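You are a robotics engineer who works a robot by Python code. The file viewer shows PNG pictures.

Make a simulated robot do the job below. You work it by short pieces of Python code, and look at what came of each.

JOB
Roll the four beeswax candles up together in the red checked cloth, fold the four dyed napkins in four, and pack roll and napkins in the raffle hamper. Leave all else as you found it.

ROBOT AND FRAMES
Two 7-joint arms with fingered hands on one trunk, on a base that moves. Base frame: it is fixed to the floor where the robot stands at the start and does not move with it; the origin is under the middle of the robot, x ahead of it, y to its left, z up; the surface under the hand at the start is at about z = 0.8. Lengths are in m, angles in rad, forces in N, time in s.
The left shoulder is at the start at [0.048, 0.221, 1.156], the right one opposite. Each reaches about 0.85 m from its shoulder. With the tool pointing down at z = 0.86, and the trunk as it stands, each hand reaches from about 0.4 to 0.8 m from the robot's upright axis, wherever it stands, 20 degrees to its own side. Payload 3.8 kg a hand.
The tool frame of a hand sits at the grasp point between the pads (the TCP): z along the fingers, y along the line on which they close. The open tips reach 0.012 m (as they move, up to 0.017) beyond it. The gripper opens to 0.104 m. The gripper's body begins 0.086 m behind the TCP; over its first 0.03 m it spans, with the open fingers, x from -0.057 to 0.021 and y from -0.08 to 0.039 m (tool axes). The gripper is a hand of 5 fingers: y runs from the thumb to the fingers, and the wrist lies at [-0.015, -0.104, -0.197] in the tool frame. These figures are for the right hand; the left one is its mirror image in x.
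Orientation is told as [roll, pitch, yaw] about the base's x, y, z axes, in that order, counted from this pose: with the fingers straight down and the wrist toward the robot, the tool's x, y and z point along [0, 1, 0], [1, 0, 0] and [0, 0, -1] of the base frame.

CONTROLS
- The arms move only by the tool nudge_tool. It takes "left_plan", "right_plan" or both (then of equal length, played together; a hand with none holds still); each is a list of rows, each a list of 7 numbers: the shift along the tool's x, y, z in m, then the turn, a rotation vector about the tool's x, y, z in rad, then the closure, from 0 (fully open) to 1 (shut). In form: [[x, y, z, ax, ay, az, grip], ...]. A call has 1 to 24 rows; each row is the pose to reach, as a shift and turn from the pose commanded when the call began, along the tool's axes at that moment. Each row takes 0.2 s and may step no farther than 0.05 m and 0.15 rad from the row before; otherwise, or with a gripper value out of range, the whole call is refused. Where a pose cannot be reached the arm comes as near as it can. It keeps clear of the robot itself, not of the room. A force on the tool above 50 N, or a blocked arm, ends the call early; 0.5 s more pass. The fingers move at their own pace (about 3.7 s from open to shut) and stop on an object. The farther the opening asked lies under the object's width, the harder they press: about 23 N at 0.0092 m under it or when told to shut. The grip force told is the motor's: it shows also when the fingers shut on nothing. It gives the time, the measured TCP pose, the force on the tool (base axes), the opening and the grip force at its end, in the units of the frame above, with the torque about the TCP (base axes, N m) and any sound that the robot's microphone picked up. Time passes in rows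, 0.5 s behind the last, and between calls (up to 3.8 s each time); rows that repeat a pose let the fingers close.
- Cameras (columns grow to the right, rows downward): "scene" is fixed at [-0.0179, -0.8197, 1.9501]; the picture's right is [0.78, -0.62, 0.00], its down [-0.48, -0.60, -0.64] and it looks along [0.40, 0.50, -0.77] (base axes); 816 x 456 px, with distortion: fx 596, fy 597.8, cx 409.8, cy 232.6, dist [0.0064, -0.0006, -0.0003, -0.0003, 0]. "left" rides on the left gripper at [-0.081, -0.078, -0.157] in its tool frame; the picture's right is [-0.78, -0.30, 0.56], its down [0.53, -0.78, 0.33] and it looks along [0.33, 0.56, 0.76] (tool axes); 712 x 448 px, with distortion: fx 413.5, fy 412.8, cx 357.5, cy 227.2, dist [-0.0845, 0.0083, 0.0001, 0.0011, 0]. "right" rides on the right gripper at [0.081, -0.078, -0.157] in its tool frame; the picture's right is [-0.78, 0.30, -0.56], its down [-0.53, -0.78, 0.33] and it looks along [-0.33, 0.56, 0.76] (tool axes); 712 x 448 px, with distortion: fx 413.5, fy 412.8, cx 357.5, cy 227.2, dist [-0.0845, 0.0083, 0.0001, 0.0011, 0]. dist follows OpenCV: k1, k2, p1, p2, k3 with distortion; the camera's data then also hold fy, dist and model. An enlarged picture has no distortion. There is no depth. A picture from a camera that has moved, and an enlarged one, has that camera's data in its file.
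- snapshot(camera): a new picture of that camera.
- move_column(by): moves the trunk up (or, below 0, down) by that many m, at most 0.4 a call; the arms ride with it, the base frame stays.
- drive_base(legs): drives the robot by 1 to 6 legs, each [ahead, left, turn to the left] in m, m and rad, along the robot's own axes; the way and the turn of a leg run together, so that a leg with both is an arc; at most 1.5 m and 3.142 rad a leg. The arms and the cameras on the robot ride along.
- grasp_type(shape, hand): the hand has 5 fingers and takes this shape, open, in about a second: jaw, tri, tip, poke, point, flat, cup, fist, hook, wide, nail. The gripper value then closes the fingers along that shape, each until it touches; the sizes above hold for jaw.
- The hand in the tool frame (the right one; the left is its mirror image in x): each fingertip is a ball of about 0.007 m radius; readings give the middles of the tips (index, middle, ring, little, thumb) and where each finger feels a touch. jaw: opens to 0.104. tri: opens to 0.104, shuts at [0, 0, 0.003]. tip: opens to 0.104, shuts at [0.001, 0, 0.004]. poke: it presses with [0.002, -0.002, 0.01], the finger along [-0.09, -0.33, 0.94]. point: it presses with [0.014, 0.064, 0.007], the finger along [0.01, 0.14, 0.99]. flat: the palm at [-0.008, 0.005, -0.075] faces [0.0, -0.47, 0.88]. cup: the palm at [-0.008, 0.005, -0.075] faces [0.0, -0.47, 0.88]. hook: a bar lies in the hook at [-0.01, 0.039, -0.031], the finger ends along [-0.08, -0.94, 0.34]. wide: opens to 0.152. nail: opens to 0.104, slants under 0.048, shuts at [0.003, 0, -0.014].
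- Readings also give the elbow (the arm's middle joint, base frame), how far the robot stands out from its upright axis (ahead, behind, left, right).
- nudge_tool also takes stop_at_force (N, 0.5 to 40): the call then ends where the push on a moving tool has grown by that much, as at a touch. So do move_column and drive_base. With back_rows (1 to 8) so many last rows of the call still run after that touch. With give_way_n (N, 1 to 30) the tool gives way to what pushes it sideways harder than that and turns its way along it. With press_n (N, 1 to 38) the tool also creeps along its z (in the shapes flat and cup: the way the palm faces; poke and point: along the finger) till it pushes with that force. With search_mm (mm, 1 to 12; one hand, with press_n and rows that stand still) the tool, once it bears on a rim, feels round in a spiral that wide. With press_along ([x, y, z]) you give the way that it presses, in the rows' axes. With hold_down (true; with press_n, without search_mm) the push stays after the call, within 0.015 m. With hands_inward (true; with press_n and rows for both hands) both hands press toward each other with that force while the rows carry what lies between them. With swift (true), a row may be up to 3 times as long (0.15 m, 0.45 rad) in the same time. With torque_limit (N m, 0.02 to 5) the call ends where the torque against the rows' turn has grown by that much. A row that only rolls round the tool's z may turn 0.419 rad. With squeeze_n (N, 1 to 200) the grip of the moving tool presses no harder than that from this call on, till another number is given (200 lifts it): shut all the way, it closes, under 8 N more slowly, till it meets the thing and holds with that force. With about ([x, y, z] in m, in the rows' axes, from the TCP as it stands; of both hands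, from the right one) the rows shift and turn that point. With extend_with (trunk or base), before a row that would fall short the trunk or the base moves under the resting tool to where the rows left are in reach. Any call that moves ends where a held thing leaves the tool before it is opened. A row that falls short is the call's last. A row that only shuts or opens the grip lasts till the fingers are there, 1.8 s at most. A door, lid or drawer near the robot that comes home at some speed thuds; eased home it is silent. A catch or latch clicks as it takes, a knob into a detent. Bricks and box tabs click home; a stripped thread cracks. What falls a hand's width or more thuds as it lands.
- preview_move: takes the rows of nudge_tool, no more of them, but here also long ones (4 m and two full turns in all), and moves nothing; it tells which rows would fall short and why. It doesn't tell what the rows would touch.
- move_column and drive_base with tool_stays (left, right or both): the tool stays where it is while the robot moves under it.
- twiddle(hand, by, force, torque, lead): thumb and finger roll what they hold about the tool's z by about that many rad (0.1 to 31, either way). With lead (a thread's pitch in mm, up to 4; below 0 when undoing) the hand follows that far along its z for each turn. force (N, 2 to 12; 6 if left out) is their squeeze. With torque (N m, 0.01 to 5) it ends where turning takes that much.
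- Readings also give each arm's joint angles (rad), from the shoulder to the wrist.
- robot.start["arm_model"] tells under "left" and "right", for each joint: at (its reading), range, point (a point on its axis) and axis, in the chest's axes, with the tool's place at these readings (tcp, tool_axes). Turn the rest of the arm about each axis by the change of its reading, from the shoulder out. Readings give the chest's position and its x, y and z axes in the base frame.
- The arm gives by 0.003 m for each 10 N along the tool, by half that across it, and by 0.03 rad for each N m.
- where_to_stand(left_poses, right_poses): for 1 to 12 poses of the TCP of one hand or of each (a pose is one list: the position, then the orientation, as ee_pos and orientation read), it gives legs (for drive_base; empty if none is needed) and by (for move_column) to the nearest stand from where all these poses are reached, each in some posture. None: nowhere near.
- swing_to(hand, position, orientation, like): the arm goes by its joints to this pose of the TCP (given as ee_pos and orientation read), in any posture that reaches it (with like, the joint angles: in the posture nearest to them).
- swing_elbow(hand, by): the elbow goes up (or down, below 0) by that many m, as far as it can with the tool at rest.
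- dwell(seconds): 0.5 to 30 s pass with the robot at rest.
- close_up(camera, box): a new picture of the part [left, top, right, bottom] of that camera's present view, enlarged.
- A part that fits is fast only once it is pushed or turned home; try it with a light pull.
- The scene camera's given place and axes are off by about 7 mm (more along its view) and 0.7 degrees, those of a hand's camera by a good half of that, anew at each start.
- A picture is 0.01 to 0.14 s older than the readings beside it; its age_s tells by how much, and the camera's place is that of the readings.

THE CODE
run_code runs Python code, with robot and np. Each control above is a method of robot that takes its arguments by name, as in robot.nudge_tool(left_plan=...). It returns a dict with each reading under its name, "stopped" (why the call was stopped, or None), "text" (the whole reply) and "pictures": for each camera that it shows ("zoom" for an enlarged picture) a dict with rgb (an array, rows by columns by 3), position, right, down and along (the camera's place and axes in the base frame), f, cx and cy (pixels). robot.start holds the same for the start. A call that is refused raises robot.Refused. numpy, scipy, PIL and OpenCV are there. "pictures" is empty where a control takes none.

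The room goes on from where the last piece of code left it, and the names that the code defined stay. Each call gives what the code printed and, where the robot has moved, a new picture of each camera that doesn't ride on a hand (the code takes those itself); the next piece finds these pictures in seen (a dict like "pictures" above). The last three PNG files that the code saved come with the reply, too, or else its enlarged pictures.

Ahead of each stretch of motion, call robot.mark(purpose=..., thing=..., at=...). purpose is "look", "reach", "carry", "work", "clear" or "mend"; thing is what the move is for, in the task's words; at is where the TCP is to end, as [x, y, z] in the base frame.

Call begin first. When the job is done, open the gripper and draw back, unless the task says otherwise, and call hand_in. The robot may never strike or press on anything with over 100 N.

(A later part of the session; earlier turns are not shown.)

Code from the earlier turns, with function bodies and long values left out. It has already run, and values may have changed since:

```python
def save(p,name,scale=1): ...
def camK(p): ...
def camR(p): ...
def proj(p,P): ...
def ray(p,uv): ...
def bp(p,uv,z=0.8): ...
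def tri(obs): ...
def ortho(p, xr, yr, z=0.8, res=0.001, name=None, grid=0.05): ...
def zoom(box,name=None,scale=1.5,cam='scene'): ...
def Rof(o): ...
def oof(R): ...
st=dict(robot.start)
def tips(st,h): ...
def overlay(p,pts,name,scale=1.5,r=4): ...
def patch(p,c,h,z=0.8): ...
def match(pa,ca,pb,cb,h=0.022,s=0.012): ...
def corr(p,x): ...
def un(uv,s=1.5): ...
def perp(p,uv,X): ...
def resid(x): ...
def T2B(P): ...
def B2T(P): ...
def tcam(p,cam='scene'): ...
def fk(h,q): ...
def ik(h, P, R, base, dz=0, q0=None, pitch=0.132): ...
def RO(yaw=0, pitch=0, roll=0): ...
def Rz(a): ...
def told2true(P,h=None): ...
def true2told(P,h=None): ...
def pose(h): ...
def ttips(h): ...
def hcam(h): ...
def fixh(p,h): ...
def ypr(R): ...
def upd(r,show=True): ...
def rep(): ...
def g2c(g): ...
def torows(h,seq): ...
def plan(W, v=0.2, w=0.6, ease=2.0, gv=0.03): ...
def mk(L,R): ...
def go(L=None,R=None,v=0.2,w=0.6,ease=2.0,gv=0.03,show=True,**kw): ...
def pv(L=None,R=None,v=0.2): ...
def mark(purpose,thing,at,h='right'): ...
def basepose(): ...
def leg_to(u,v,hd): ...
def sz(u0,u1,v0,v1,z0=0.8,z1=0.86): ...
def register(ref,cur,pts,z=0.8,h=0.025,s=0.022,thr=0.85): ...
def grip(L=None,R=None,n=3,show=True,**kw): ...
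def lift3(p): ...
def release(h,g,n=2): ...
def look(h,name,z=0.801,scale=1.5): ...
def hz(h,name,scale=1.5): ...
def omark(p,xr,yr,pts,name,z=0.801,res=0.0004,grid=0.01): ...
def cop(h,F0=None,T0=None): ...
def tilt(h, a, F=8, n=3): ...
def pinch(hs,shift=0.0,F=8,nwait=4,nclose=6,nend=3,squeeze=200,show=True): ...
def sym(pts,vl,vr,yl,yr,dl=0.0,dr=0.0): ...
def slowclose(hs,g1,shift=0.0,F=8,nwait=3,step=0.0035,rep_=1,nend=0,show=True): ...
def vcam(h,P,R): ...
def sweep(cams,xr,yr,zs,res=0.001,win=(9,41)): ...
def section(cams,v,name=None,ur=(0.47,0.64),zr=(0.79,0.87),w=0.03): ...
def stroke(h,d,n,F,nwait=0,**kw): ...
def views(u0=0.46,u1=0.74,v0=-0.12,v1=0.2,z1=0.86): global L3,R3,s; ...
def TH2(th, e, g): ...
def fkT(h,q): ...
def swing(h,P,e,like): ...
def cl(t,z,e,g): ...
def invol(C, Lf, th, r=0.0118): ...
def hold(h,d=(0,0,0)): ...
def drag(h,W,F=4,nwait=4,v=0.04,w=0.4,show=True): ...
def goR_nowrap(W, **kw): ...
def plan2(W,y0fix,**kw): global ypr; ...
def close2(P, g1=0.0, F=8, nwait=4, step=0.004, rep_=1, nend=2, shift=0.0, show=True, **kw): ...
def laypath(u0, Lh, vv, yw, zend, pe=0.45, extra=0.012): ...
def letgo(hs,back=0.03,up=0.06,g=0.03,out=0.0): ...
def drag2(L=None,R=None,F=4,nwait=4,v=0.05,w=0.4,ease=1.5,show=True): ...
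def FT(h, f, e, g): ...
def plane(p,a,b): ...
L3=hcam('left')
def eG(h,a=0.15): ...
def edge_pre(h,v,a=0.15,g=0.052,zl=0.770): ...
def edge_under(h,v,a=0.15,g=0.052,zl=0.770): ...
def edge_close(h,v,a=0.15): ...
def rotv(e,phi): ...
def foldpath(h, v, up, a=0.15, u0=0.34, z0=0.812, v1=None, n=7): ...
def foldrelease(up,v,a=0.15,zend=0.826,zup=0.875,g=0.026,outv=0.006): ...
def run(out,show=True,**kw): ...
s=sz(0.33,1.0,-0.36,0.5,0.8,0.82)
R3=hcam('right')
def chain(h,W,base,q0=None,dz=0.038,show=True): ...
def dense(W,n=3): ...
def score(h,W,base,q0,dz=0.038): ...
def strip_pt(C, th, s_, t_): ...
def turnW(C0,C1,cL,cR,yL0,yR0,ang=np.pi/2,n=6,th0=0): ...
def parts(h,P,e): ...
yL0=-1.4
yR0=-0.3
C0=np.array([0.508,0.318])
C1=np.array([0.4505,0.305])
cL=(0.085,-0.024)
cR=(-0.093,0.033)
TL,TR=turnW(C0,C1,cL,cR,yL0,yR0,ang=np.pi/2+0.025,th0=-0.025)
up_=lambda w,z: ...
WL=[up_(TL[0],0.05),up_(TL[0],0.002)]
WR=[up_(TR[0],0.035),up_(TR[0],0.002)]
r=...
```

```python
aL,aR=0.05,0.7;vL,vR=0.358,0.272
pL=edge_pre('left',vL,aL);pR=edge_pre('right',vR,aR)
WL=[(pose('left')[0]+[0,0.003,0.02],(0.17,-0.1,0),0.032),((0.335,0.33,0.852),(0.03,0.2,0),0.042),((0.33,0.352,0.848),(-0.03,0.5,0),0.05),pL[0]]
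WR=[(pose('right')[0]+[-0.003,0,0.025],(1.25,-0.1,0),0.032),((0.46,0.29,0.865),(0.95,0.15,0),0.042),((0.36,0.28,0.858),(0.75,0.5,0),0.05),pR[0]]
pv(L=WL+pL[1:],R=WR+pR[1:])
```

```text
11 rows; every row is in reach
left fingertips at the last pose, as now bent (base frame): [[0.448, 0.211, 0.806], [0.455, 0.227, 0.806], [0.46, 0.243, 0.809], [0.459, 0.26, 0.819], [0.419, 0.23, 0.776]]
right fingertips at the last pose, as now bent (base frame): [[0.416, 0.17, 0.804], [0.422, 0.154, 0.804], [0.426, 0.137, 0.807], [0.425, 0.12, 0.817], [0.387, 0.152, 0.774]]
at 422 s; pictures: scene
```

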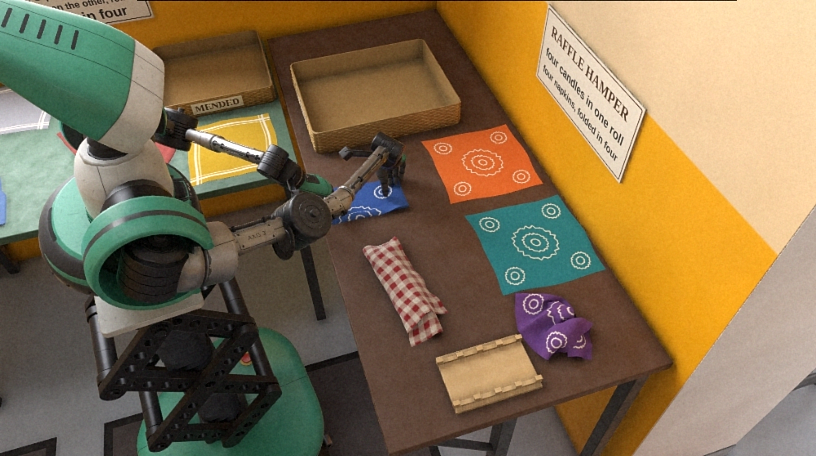

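```python
def clear(WL,WR):
    o=plan(mk(WL,WR));m=9
    for l,r in zip(o['left'],o['right']):
        a=parts('left',l[0],ypr(l[1]));c=parts('right',r[0],ypr(r[1]));m=min(m,np.linalg.norm(a[:,None]-c[None],axis=2).min())
    return round(m,3)
print(clear(WL+pL[1:],WR+pR[1:]))
if clear(WL+pL[1:],WR+pR[1:])>0.045:
    mark('reach','blue napkin',edge_close('left',vL,aL)[-1][0],'left')
    r=go(WL,WR,v=[0.08,0.16,0.16,0.1],w=0.7)
    views(0.3,0.62,0.14,0.48,0.82)
    omark(L3,(0.29,0.62),(0.2,0.42),[(0.335,vL)],'a.png',z=0.802,res=0.0004,grid=0.02)
    omark(R3,(0.29,0.62),(0.2,0.42),[(0.333,vR)],'b.png',z=0.802,res=0.0004,grid=0.02)
    print(st['left_joint angles'],st['right_joint angles'])
```

```text
0.038
at 422 s; pictures: none, as the robot has not moved
```

```python
def clear(WL,WR,show=False):
    o=plan(mk(WL,WR));m=9
    for l,r in zip(o['left'],o['right']):
        a=parts('left',l[0],ypr(l[1]));c=parts('right',r[0],ypr(r[1]));D=np.linalg.norm(a[:,None]-c[None],axis=2);m=min(m,D.min())
        if show: print(np.round(D.min(),3),np.unravel_index(D.argmin(),D.shape),np.round(a[0],3),np.round(c[0],3))
    return round(m,3)
WL=[(pose('left')[0]+[0,0.005,0.02],(0.15,-0.1,0),0.032),((0.335,0.345,0.852),(-0.1,0.25,0),0.042),((0.33,0.36,0.848),(-0.1,0.55,0),0.05),pL[0]]
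WR=[(pose('right')[0]+[-0.003,0,0.025],(1.25,-0.1,0),0.032),((0.46,0.27,0.865),(1.0,0.2,0),0.042),((0.36,0.268,0.858),(0.8,0.55,0),0.05),pR[0]]
clear(WL+pL[1:],WR+pR[1:],True)
print(clear(edge_close('left',vL,aL)+foldpath('left',vL,0.55,aL),edge_close('right',vR,aR)+foldpath('right',vR,0.55,aR)))
```

```text
0.123 (np.int64(2), np.int64(0)) [0.3   0.187 0.996] [0.438 0.285 0.996]
0.12 (np.int64(2), np.int64(0)) [0.283 0.2   1.003] [0.425 0.278 1.008]
0.125 (np.int64(2), np.int64(0)) [0.259 0.225 1.001] [0.402 0.26  1.012]
0.139 (np.int64(0), np.int64(0)) [0.235 0.254 0.996] [0.372 0.238 1.011]
0.135 (np.int64(0), np.int64(0)) [0.215 0.274 0.986] [0.339 0.224 1.005]
0.121 (np.int64(0), np.int64(0)) [0.203 0.282 0.976] [0.305 0.22  0.994]
0.104 (np.int64(0), np.int64(0)) [0.191 0.288 0.964] [0.266 0.217 0.98 ]
0.09 (np.int64(0), np.int64(0)) [0.181 0.293 0.952] [0.226 0.216 0.964]
0.074 (np.int64(0), np.int64(0)) [0.172 0.293 0.937] [0.188 0.222 0.945]
0.04 (np.int64(0), np.int64(0)) [0.166 0.284 0.914] [0.151 0.247 0.915]
0.044 (np.int64(0), np.int64(0)) [0.153 0.284 0.871] [0.138 0.243 0.871]
0.044 (np.int64(0), np.int64(0)) [0.159 0.284 0.857] [0.144 0.243 0.857]
0.029
at 422 s; pictures: none, as the robot has not moved
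```

```python
aL,aR=0.2,0.72;vL,vR=0.359,0.272
pL=edge_pre('left',vL,aL);pR=edge_pre('right',vR,aR)
WL=[(pose('left')[0]+[0,0.005,0.02],(0.15,-0.1,0),0.032),((0.335,0.34,0.852),(-0.1,0.25,0),0.042),((0.33,0.354,0.848),(-0.19,0.55,0),0.05),pL[0]]
WR=[(pose('right')[0]+[-0.003,0,0.025],(1.25,-0.1,0),0.032),((0.46,0.28,0.865),(1.0,0.2,0),0.042),((0.36,0.28,0.858),(0.8,0.55,0),0.05),pR[0]]
c_=clear(WL+pL[1:],WR+pR[1:]);print(c_)
print(score('left',WL+pL[1:]+edge_close('left',vL,aL)[-1:]+foldpath('left',vL,0.55,aL),basepose(),np.array(st['left_joint angles'])))
if c_>0.058:
    mark('reach','blue napkin',edge_close('left',vL,aL)[-1][0],'left')
    r=go(WL,WR,v=[0.08,0.16,0.16,0.1],w=0.7)
    views(0.3,0.62,0.14,0.48,0.82)
    omark(L3,(0.29,0.62),(0.2,0.42),[(0.335,vL)],'a.png',z=0.802,res=0.0004,grid=0.02)
    omark(R3,(0.29,0.62),(0.2,0.42),[(0.333,vR)],'b.png',z=0.802,res=0.0004,grid=0.02)
    print(st['left_joint angles'],st['right_joint angles'])
```

```text
0.063
err 0.000 min|q6| 0.57 margin 0.05(j4) elbow z 0.98-1.13 qend [ 1.2  0.4 -1.   0.9  1.2 -1.3  0.2]
t 425.1 stopped None
  left [0.3273 0.3538 0.834 ] ypr [-0.204  0.672  0.003] F [0.3 1.2 1.1] gap 0.0508 gf 0.0
  right [0.3212 0.2879 0.8353] ypr [0.73  0.67  0.002] F [-0.6  0.4 -0.7] gap 0.0505 gf 0.0
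  | left joints allow a turn about the tool's z of: [0.698, -2.618] | right joints allow a turn about the tool's z of: [0.524, -5.76]
[-0.262, 1.271, -0.642, 2.251, -1.19, -0.63, 2.033] [0.119, 0.37, -1.098, 1.99, -0.805, -0.654, 1.044]
at 425 s; pictures: scene, c.png, a.png, b.png
```

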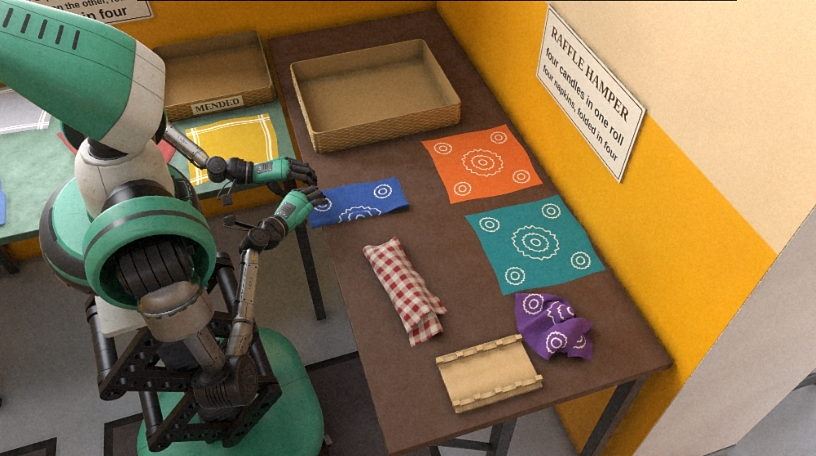

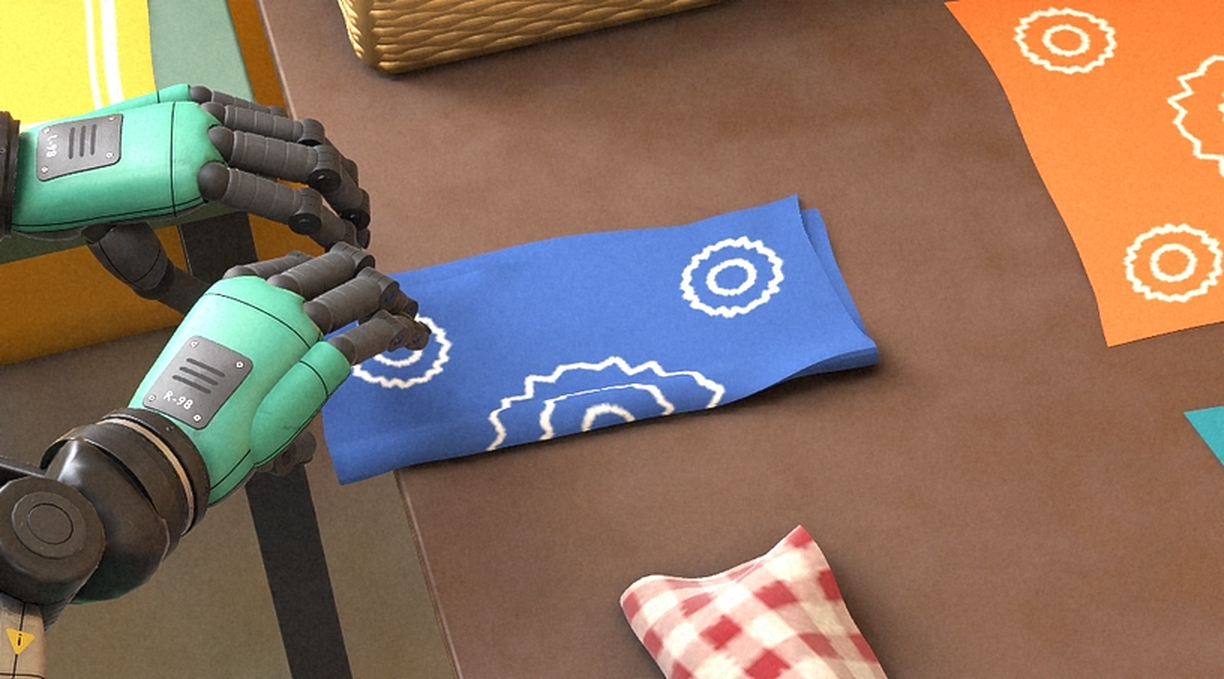

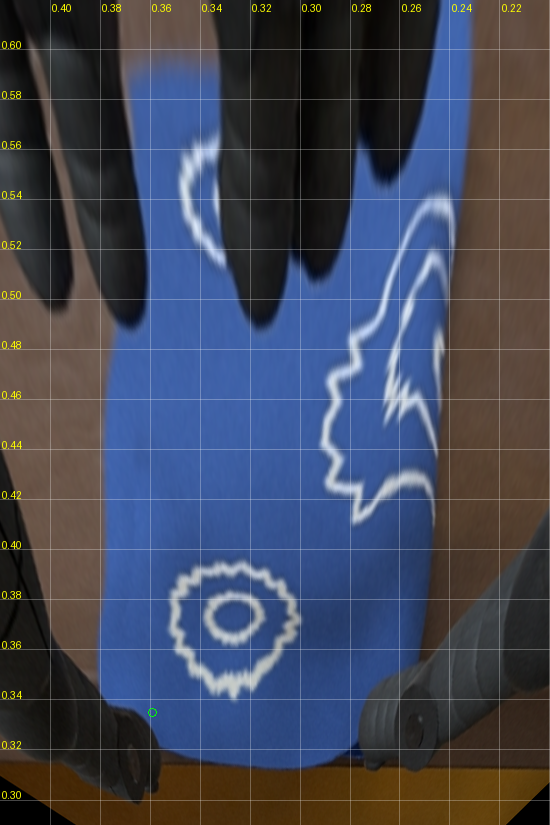

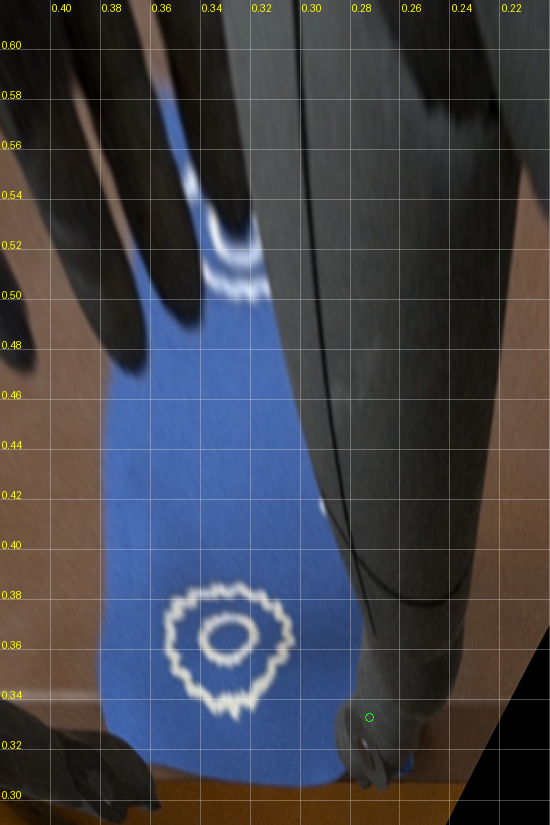

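```python
UT={'left':0.334,'right':0.332}
WL=pL[1:]+edge_under('left',vL,aL);WR=pR[1:]+edge_under('right',vR,aR)
r=go(WL,WR,v=0.08,show=True)
F_=[B2T(st[h+'_ft_force']) for h in('left','right')]
if not r['stopped'] and max(np.linalg.norm(f) for f in F_)<5:
    r=go(edge_close('left',vL,aL),edge_close('right',vR,aR),v=0.06,gv=0.024,squeeze_n=200,show=False)
    r=grip(L=0,R=0,n=1)
views(0.3,0.62,0.2,0.42,0.84)
```

```text
t 427.0 stopped None
  left [0.3554 0.355  0.8192] ypr [-0.197  0.754  0.002] F [0.3 1.1 1. ] gap 0.05 gf 0.0
  right [0.3486 0.2861 0.8191] ypr [ 0.719  0.752 -0.003] F [-0.4  0.6 -1. ] gap 0.0498 gf 0.0
  | left joints allow a turn about the tool's z of: [1.047, -2.618] | right joints allow a turn about the tool's z of: [0.524, -5.585]
t 431.2 stopped None
  left [0.3373 0.3587 0.8153] ypr [-0.208  0.747  0.003] F [0.7 0.8 3. ] gap 0.0 gf 23.3
  right [0.3349 0.275  0.8139] ypr [0.714 0.751 0.003] F [0.2 1.2 1.4] gap 0.0 gf 23.2
  | left_mean force: [0.86, 0.58, 2.98] | right_mean force: [0.53, 1.14, 1.35] | left joints allow a turn about the tool's z of: [1.047, -2.793] | right joints allow a turn about the tool's z of: [0.524, -5.585]
at 431 s; pictures: scene, a.png, b.png, c.png
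```

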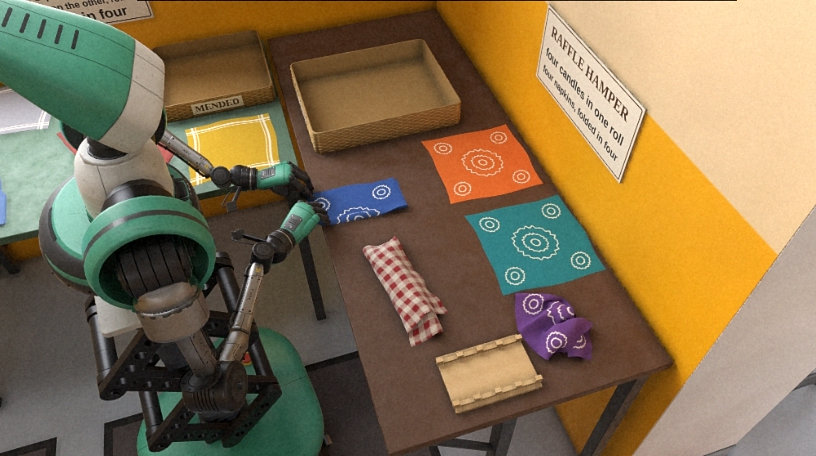

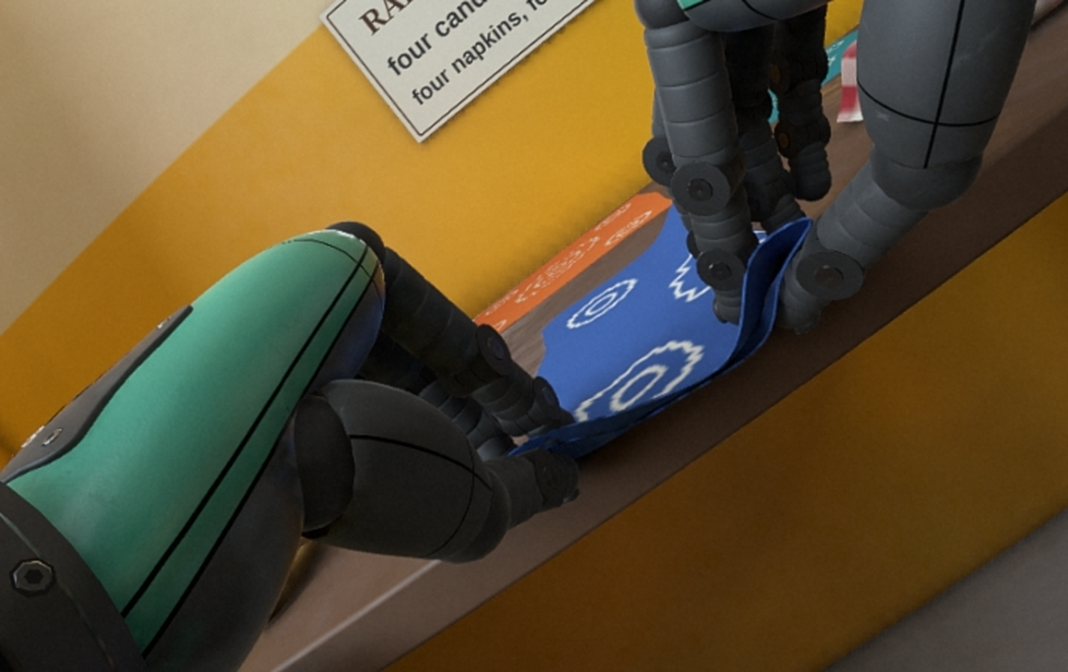

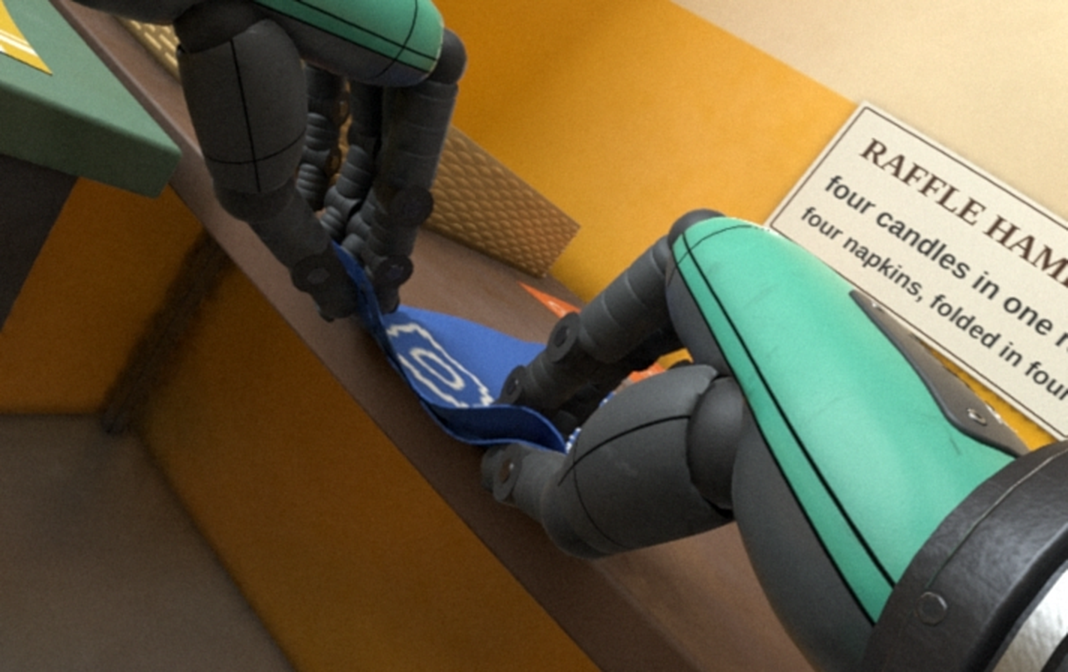

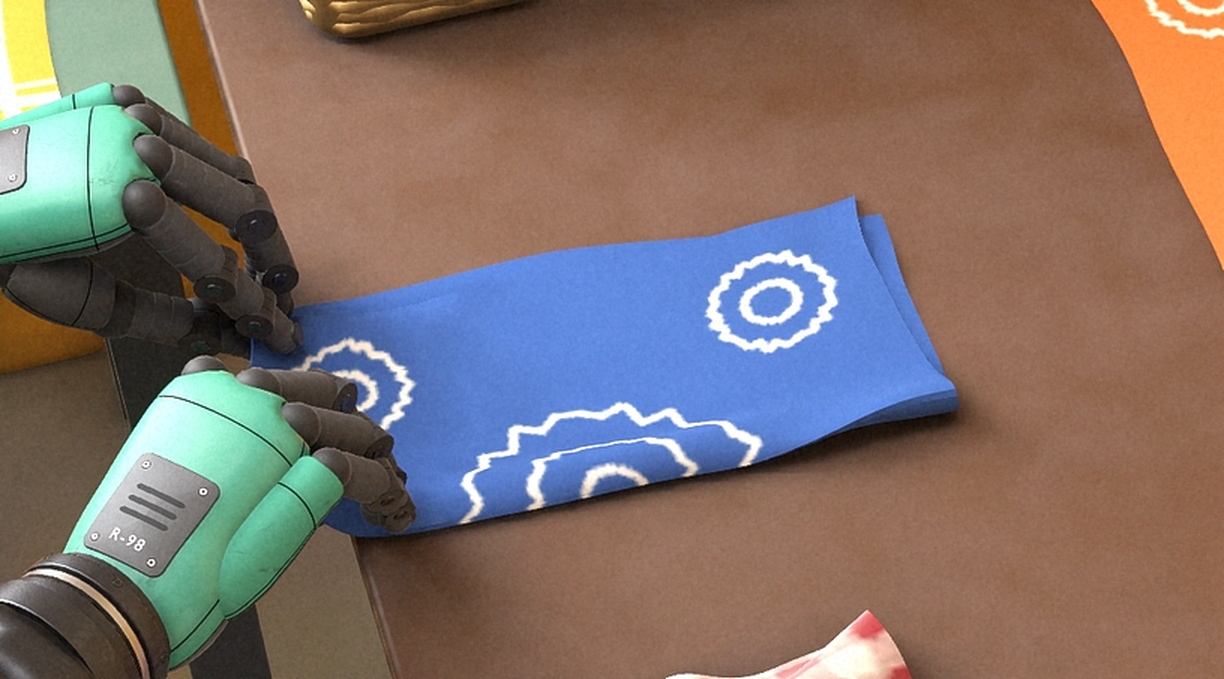

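```python
upb=0.551
FL=foldpath('left',vL,upb,aL,u0=0.339,v1=vL-0.014,n=6);FR=foldpath('right',vR+0.002,upb,aR,u0=0.337,v1=vR+0.002-0.014,n=6)
pv(FL,FR);print(clear(FL,FR))
mark('work','blue napkin',FL[-1][0],'left')
r=go(FL,FR,v=0.1,w=0.55)
views(0.4,0.64,0.2,0.42,0.86);print(st['left_joint angles'],st['right_joint angles'])
```

```text
12 rows; every row is in reach
left fingertips at the last pose, as now bent (base frame): [[0.634, 0.132, 0.838], [0.639, 0.151, 0.837], [0.646, 0.164, 0.838], [0.66, 0.177, 0.845], [0.627, 0.142, 0.845]]
right fingertips at the last pose, as now bent (base frame): [[0.604, 0.063, 0.839], [0.604, 0.051, 0.829], [0.6, 0.034, 0.82], [0.605, 0.015, 0.82], [0.591, 0.055, 0.84]]
0.085
t 434.9 stopped None
  left [0.5452 0.3463 0.8441] ypr [-0.169 -0.485 -0.228] F [ 0.1 -2.5  2.1] gap 0.0 gf 22.7
  right [0.5444 0.2609 0.8433] ypr [ 0.534 -0.312  0.721] F [-1.3  4.2 -1.3] gap 0.0 gf 22.9
  | left joints allow a turn about the tool's z of: [0.524, -1.047] | right joints allow a turn about the tool's z of: [0.873, -0.524]
[1.189, 0.36, -1.014, 0.845, 1.175, -1.358, 0.155] [1.016, 0.096, -0.82, 0.819, 1.258, -1.08, 0.284]
at 435 s; pictures: scene, a.png, b.png, c.png
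```

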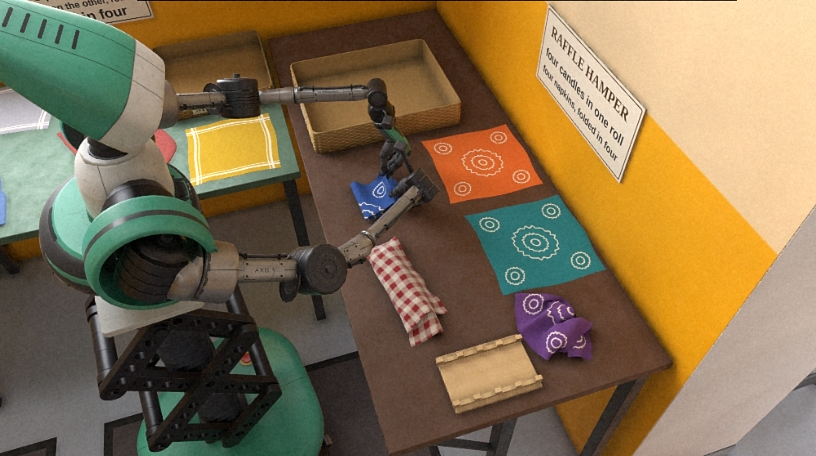

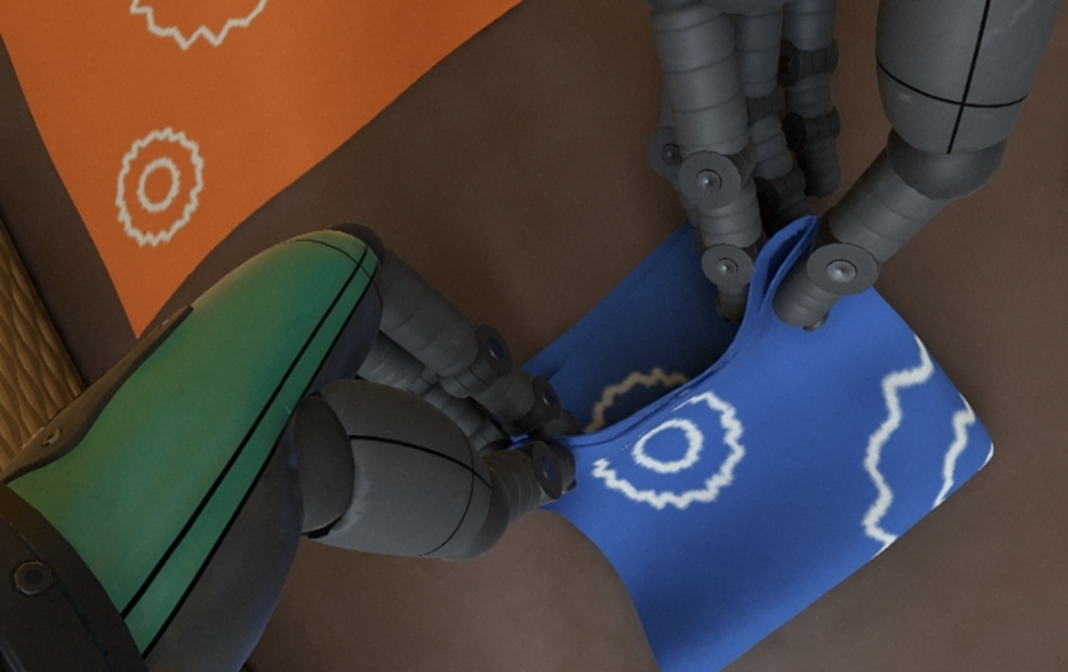

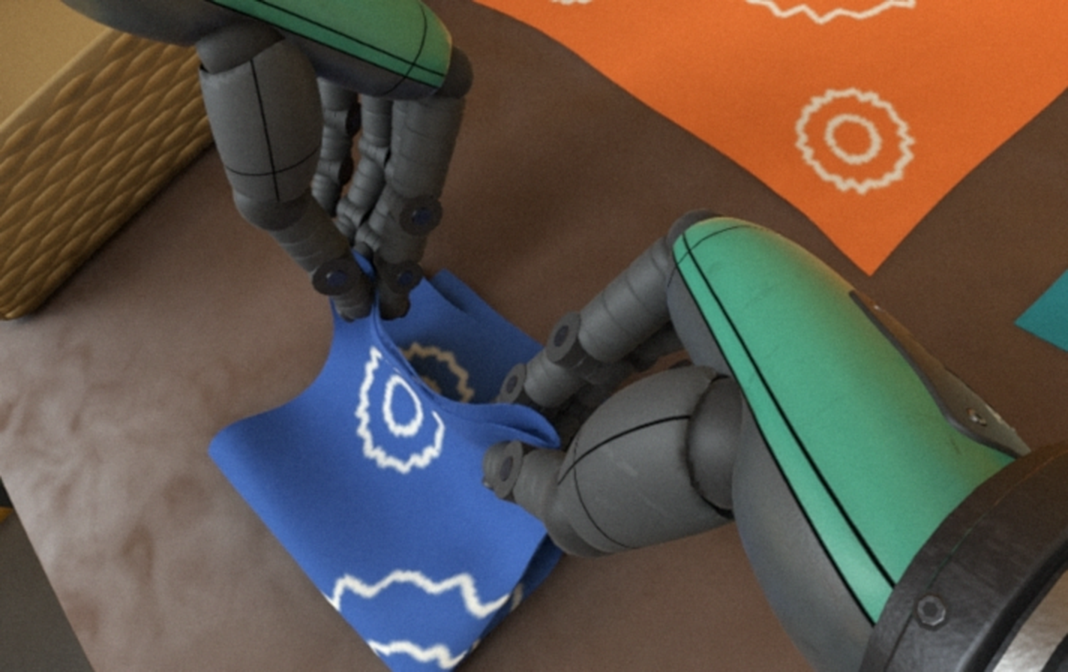

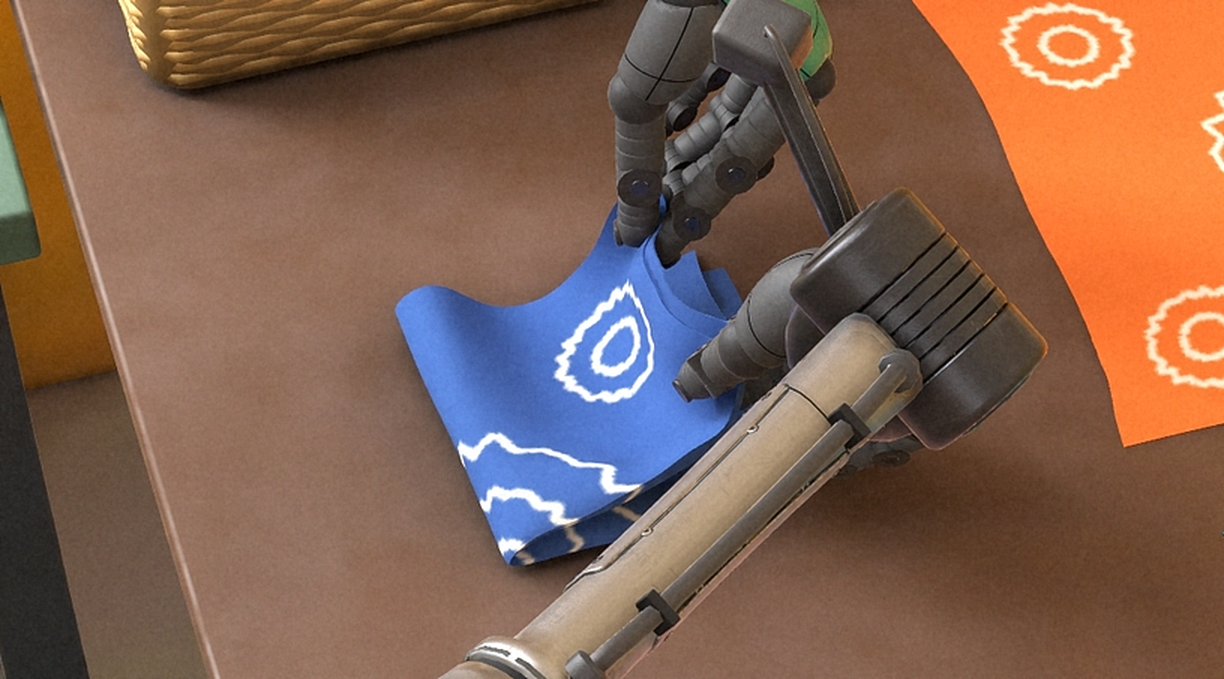

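```python
omark(L3,(0.42,0.62),(0.2,0.42),[],'a.png',z=0.803,res=0.0003,grid=0.02)
omark(R3,(0.42,0.62),(0.2,0.42),[],'b.png',z=0.803,res=0.0003,grid=0.02)
print(ttips('left'),ttips('right'));print(pose('right')[1],pose('left')[1])
def tipsat(h,P,e,g):
    m=1 if h=='right' else -1;f=g/0.104
    o=np.array([[0.006,0.059,0.003],[-0.011,0.059,0.004],[-0.028,0.06,0],[-0.043,0.057,-0.019],[0,-0.06,0.002]]);c=np.array([[0.006,0.007,0.004],[-0.011,0.007,0.004],[-0.027,0.008,0],[-0.042,0.01,-0.012],[0,-0.008,0.003]])
    t=(c+(o-c)*f)*[m,1,1];return np.array(P)+t@RO(*np.r_[e,0,0][:3]).T
for a in(0.72,0.6):
  for g in(0,0.026): print(a,g,np.round(tipsat('right',(0.551,0.26,0.835),rotv(eG('right',a),-1.25),g)[:,2],3))
```

```text
[[0.5468 0.3372 0.8394]
 [0.5431 0.3585 0.8394]
 [0.5475 0.3736 0.8387]
 [0.5552 0.3899 0.8448]
 [0.5396 0.3448 0.8438]] [[0.5428 0.2708 0.8431]
 [0.5471 0.2572 0.8337]
 [0.5492 0.241  0.8239]
 [0.5613 0.2249 0.8255]
 [0.5351 0.2581 0.8444]]
[[-0.2077  0.8193 -0.5344]
 [ 0.7498  0.4842  0.451 ]
 [ 0.6283 -0.307  -0.7149]] [[ 0.0602  0.872  -0.4857]
 [ 0.978  -0.149  -0.1463]
 [-0.2    -0.4662 -0.8618]]
0.72 0 [0.834 0.823 0.816 0.814 0.835]
0.72 0.026 [0.83  0.819 0.811 0.812 0.839]
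0.6 0 [0.833 0.824 0.818 0.818 0.836]
0.6 0.026 [0.828 0.819 0.813 0.815 0.84 ]
at 435 s; pictures: a.png, b.png
```

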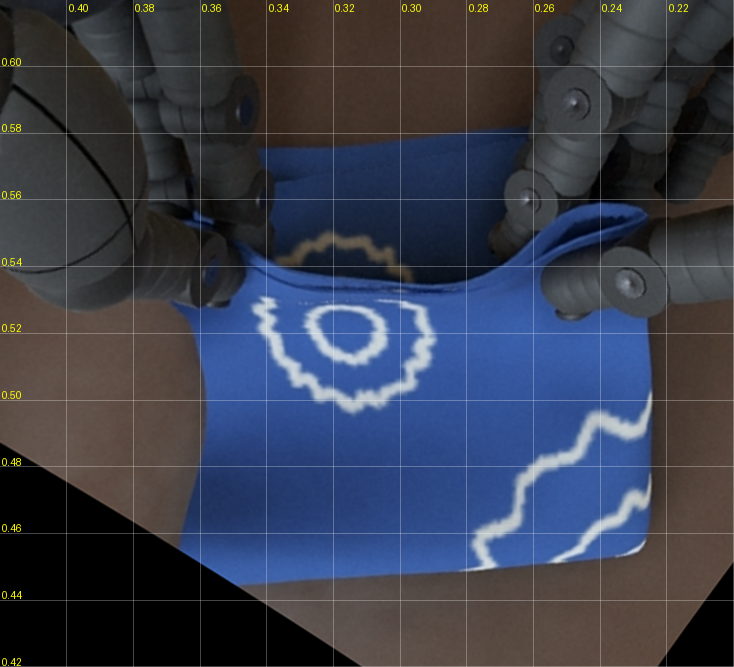

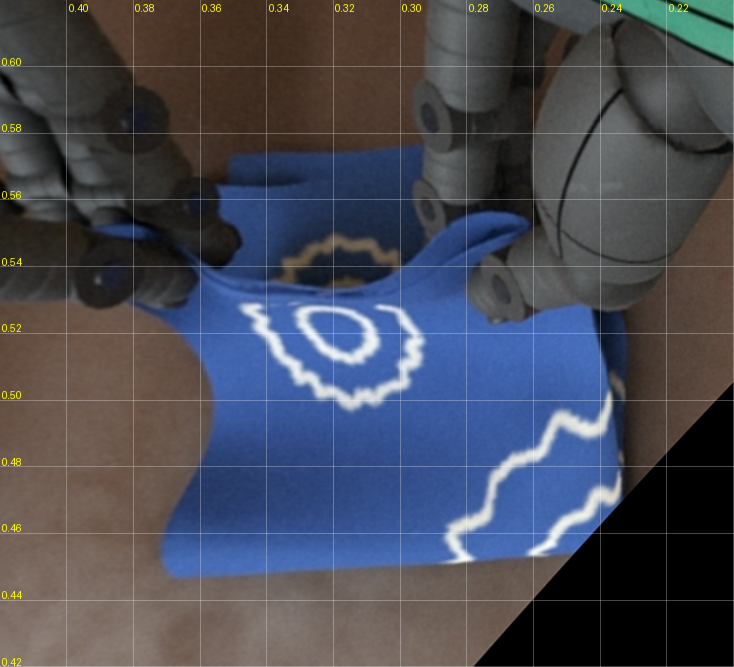

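```python
def foldrel(up,v,a,z,zup=0.88,g=0.026,outv=0.006):
    W={}
    for h in('left','right'):
        e=rotv(eG(h,a[h]),-1.25);sg=1 if h=='left' else -1
        P=np.array([up[h],v[h],z[h]]);W[h]=[(P,e,0.0),(P+[0.003,0,0.003],e,0.016),(P+[0.022,sg*outv,0.02],e,g),(np.r_[P[0]+0.022,P[1]+sg*outv*1.5,zup],rotv(eG(h,a[h]),-1.1),g)]
    return W
W=foldrel({'left':0.558,'right':0.563},{'left':0.343,'right':0.258},{'left':aL,'right':0.66},{'left':0.832,'right':0.835})
pv(W['left'],W['right']);print(clear(W['left'],W['right']))
mark('clear','blue napkin',W['left'][-1][0],'left')
r=go(W['left'],W['right'],v=[0.04,0.05,0.07,0.1],gv=0.026)
views(0.4,0.64,0.2,0.42,0.86)
```

```text
8 rows; every row is in reach
left fingertips at the last pose, as now bent (base frame): [[0.669, 0.124, 0.875], [0.673, 0.145, 0.875], [0.681, 0.157, 0.875], [0.694, 0.17, 0.883], [0.664, 0.134, 0.879]]
right fingertips at the last pose, as now bent (base frame): [[0.639, 0.039, 0.874], [0.639, 0.025, 0.866], [0.635, 0.007, 0.859], [0.64, -0.011, 0.862], [0.626, 0.031, 0.875]]
0.075
t 437.9 stopped None
  left [0.5802 0.3519 0.8797] ypr [-0.153 -0.335 -0.185] F [0.  0.5 1.4] gap 0.0243 gf 0.1
  right [0.5861 0.2471 0.8777] ypr [ 0.477 -0.208  0.588] F [-0.7  1.  -0.6] gap 0.0255 gf 0.1
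  | left joints allow a turn about the tool's z of: [0.524, -1.222] | right joints allow a turn about the tool's z of: [0.873, -0.524]
at 438 s; pictures: scene, a.png, b.png, c.png
```

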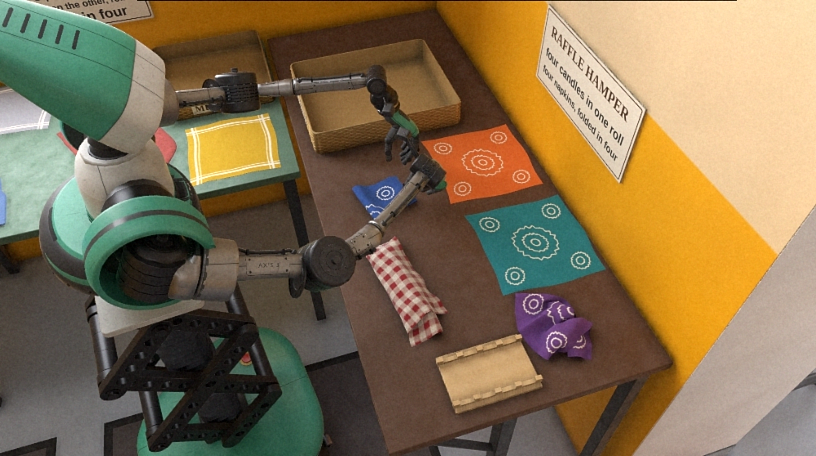

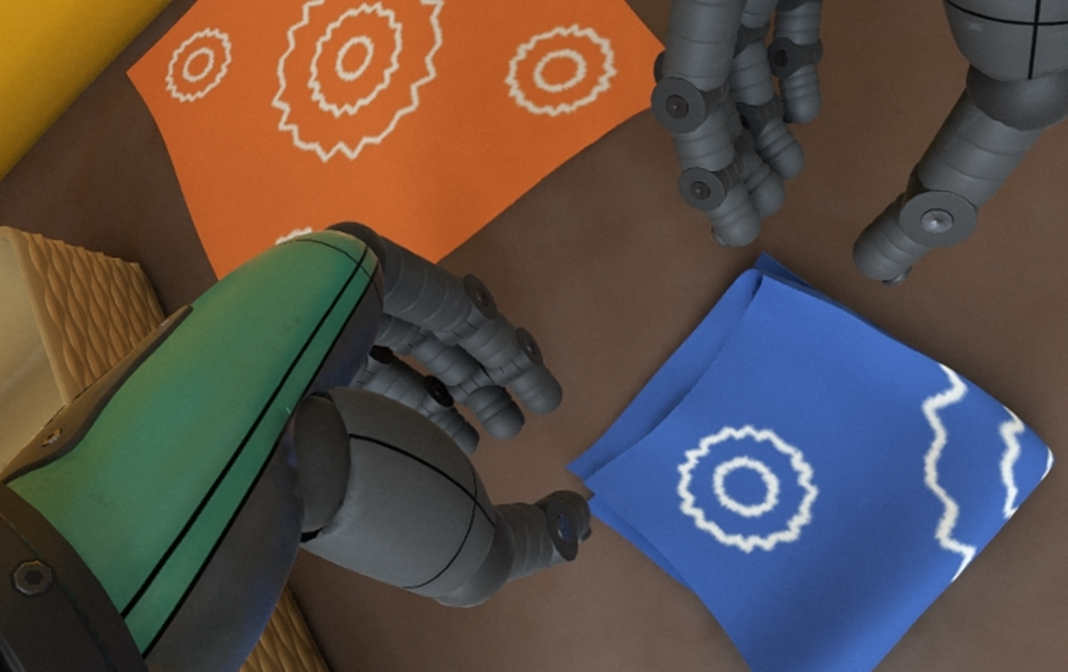

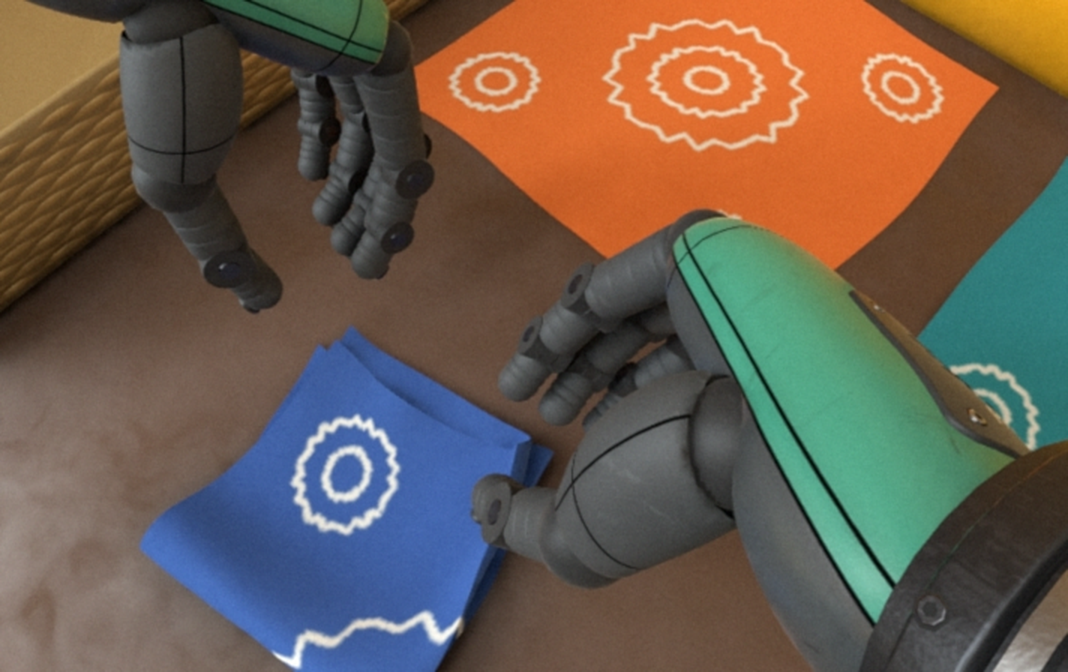

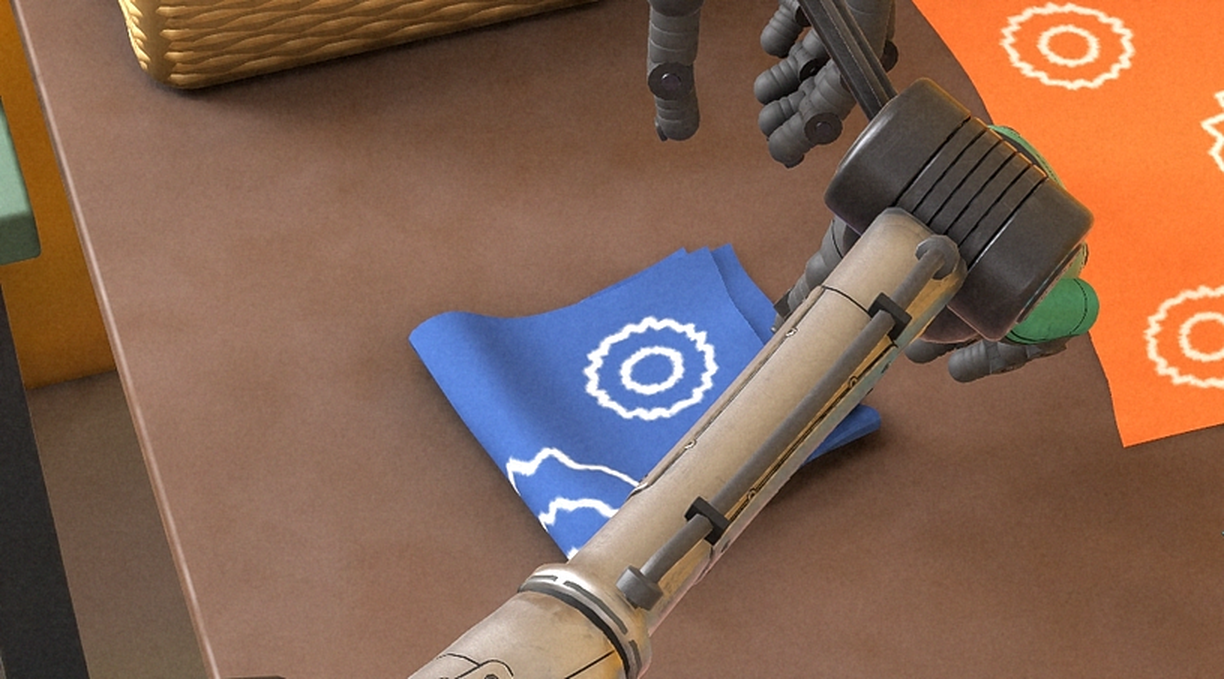

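```python
omark(L3,(0.42,0.62),(0.2,0.42),[],'a.png',z=0.806,res=0.0003,grid=0.02)
s2=sz(0.33,0.62,-0.36,0.2,0.8,0.85);omark(s2,(0.33,0.62),(-0.37,0.2),[],'b.png',z=0.815,res=0.0005,grid=0.02)
save(sz(0.40,0.58,-0.18,0.18,0.8,0.85),'c.png',1.5)
```

```text
at 438 s; pictures: a.png, b.png, c.png
```

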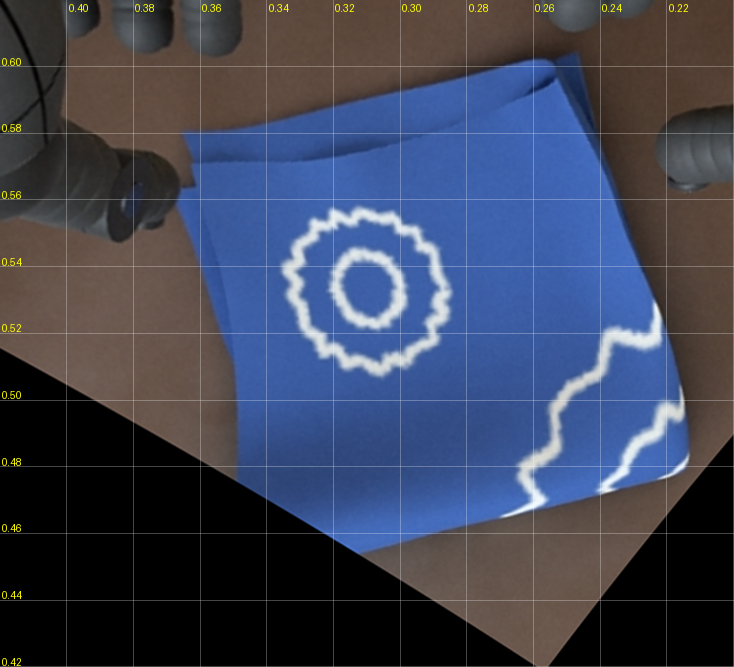

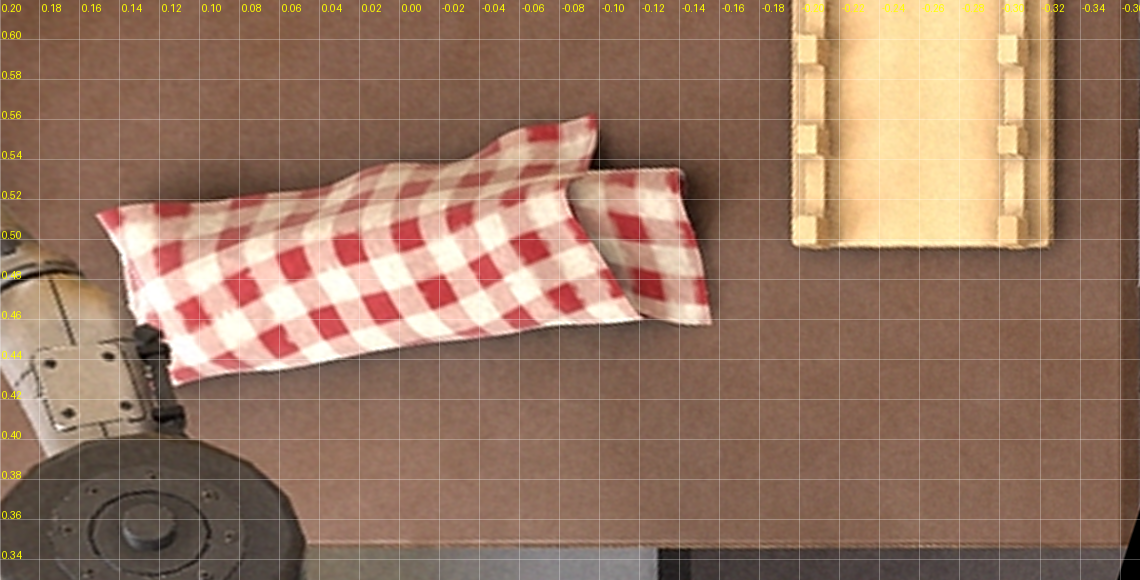

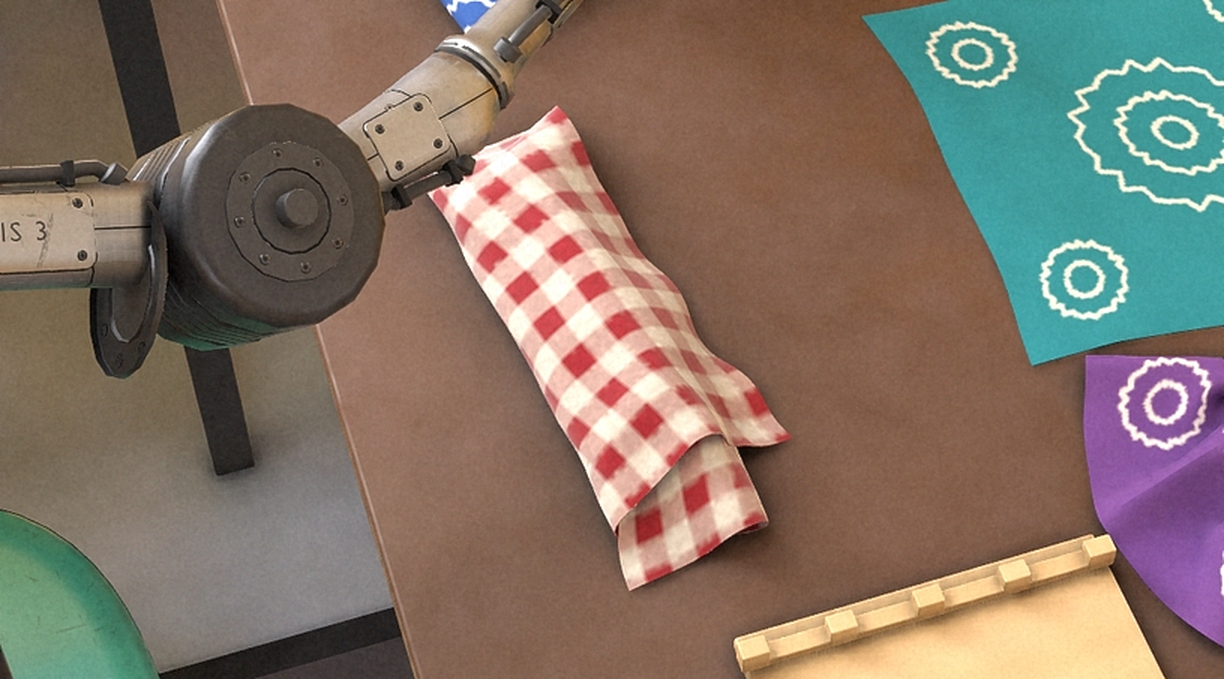

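```python
e0=(0.03,-0.28,0);e1=(-0.22,-0.28,0)
P0=FT('left',(0.503,0.311,0.824),e0,0.03)
WL=[((0.53,0.33,0.88),(-0.05,-0.3,-0.05),0.03),(P0+[0,0,0.03],e0,0.03),(P0,e0,0.03)]
WR=[((0.56,0.17,0.90),(0.35,-0.1,0.3),0.05),((0.5,0.05,0.915),(0.18,0,0.05),0.075),((0.482,0.008,0.90),(0.14,0,0),0.09)]
D=[(FT('left',(0.465,0.365,0.824),(-0.08,-0.28,0),0.03),(-0.08,-0.28,0),0.03),(FT('left',(0.415,0.402,0.824),(-0.18,-0.28,0),0.03),(-0.18,-0.28,0),0.03),(FT('left',(0.366,0.413,0.824),e1,0.03),e1,0.03)]
pv(WL+D,WR+[WR[-1]]*3);print(clear(WL,WR))
mark('reach','blue napkin',P0,'left')
r=go(WL,WR,v=[0.16,0.16,0.07],gv=0.035,show=False)
if not r['stopped']:
    mark('carry','blue napkin',D[-1][0],'left')
    r=drag2(L=D,F=4,nwait=6,v=0.06)
views(0.3,0.56,0.28,0.5,0.83)
```

```text
17 rows; every row is in reach
left fingertips at the last pose, as now bent (base frame): [[0.483, 0.257, 0.825], [0.492, 0.271, 0.825], [0.502, 0.285, 0.829], [0.514, 0.295, 0.84], [0.453, 0.283, 0.837]]
right fingertips at the last pose, as now bent (base frame): [[0.476, -0.157, 0.894], [0.473, -0.174, 0.894], [0.47, -0.19, 0.898], [0.469, -0.204, 0.91], [0.436, -0.154, 0.895]]
0.082
t 445.7 stopped None
  left [0.345  0.4147 0.8206] ypr [-0.22  -0.277  0.002] F [0.2 0.5 2. ] gap 0.028 gf 0.1
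  right [0.4816 0.008  0.9006] ypr [ 0.14  -0.003  0.002] F [-0.3  0.1  0. ] gap 0.0905 gf 0.0
  | left_touch: [[-0.0101, 0.0232, 0.0124], -, -, -, -] | left joints allow a turn about the tool's z of: [3.316, -2.443]
at 446 s; pictures: scene, a.png, b.png, c.png
```

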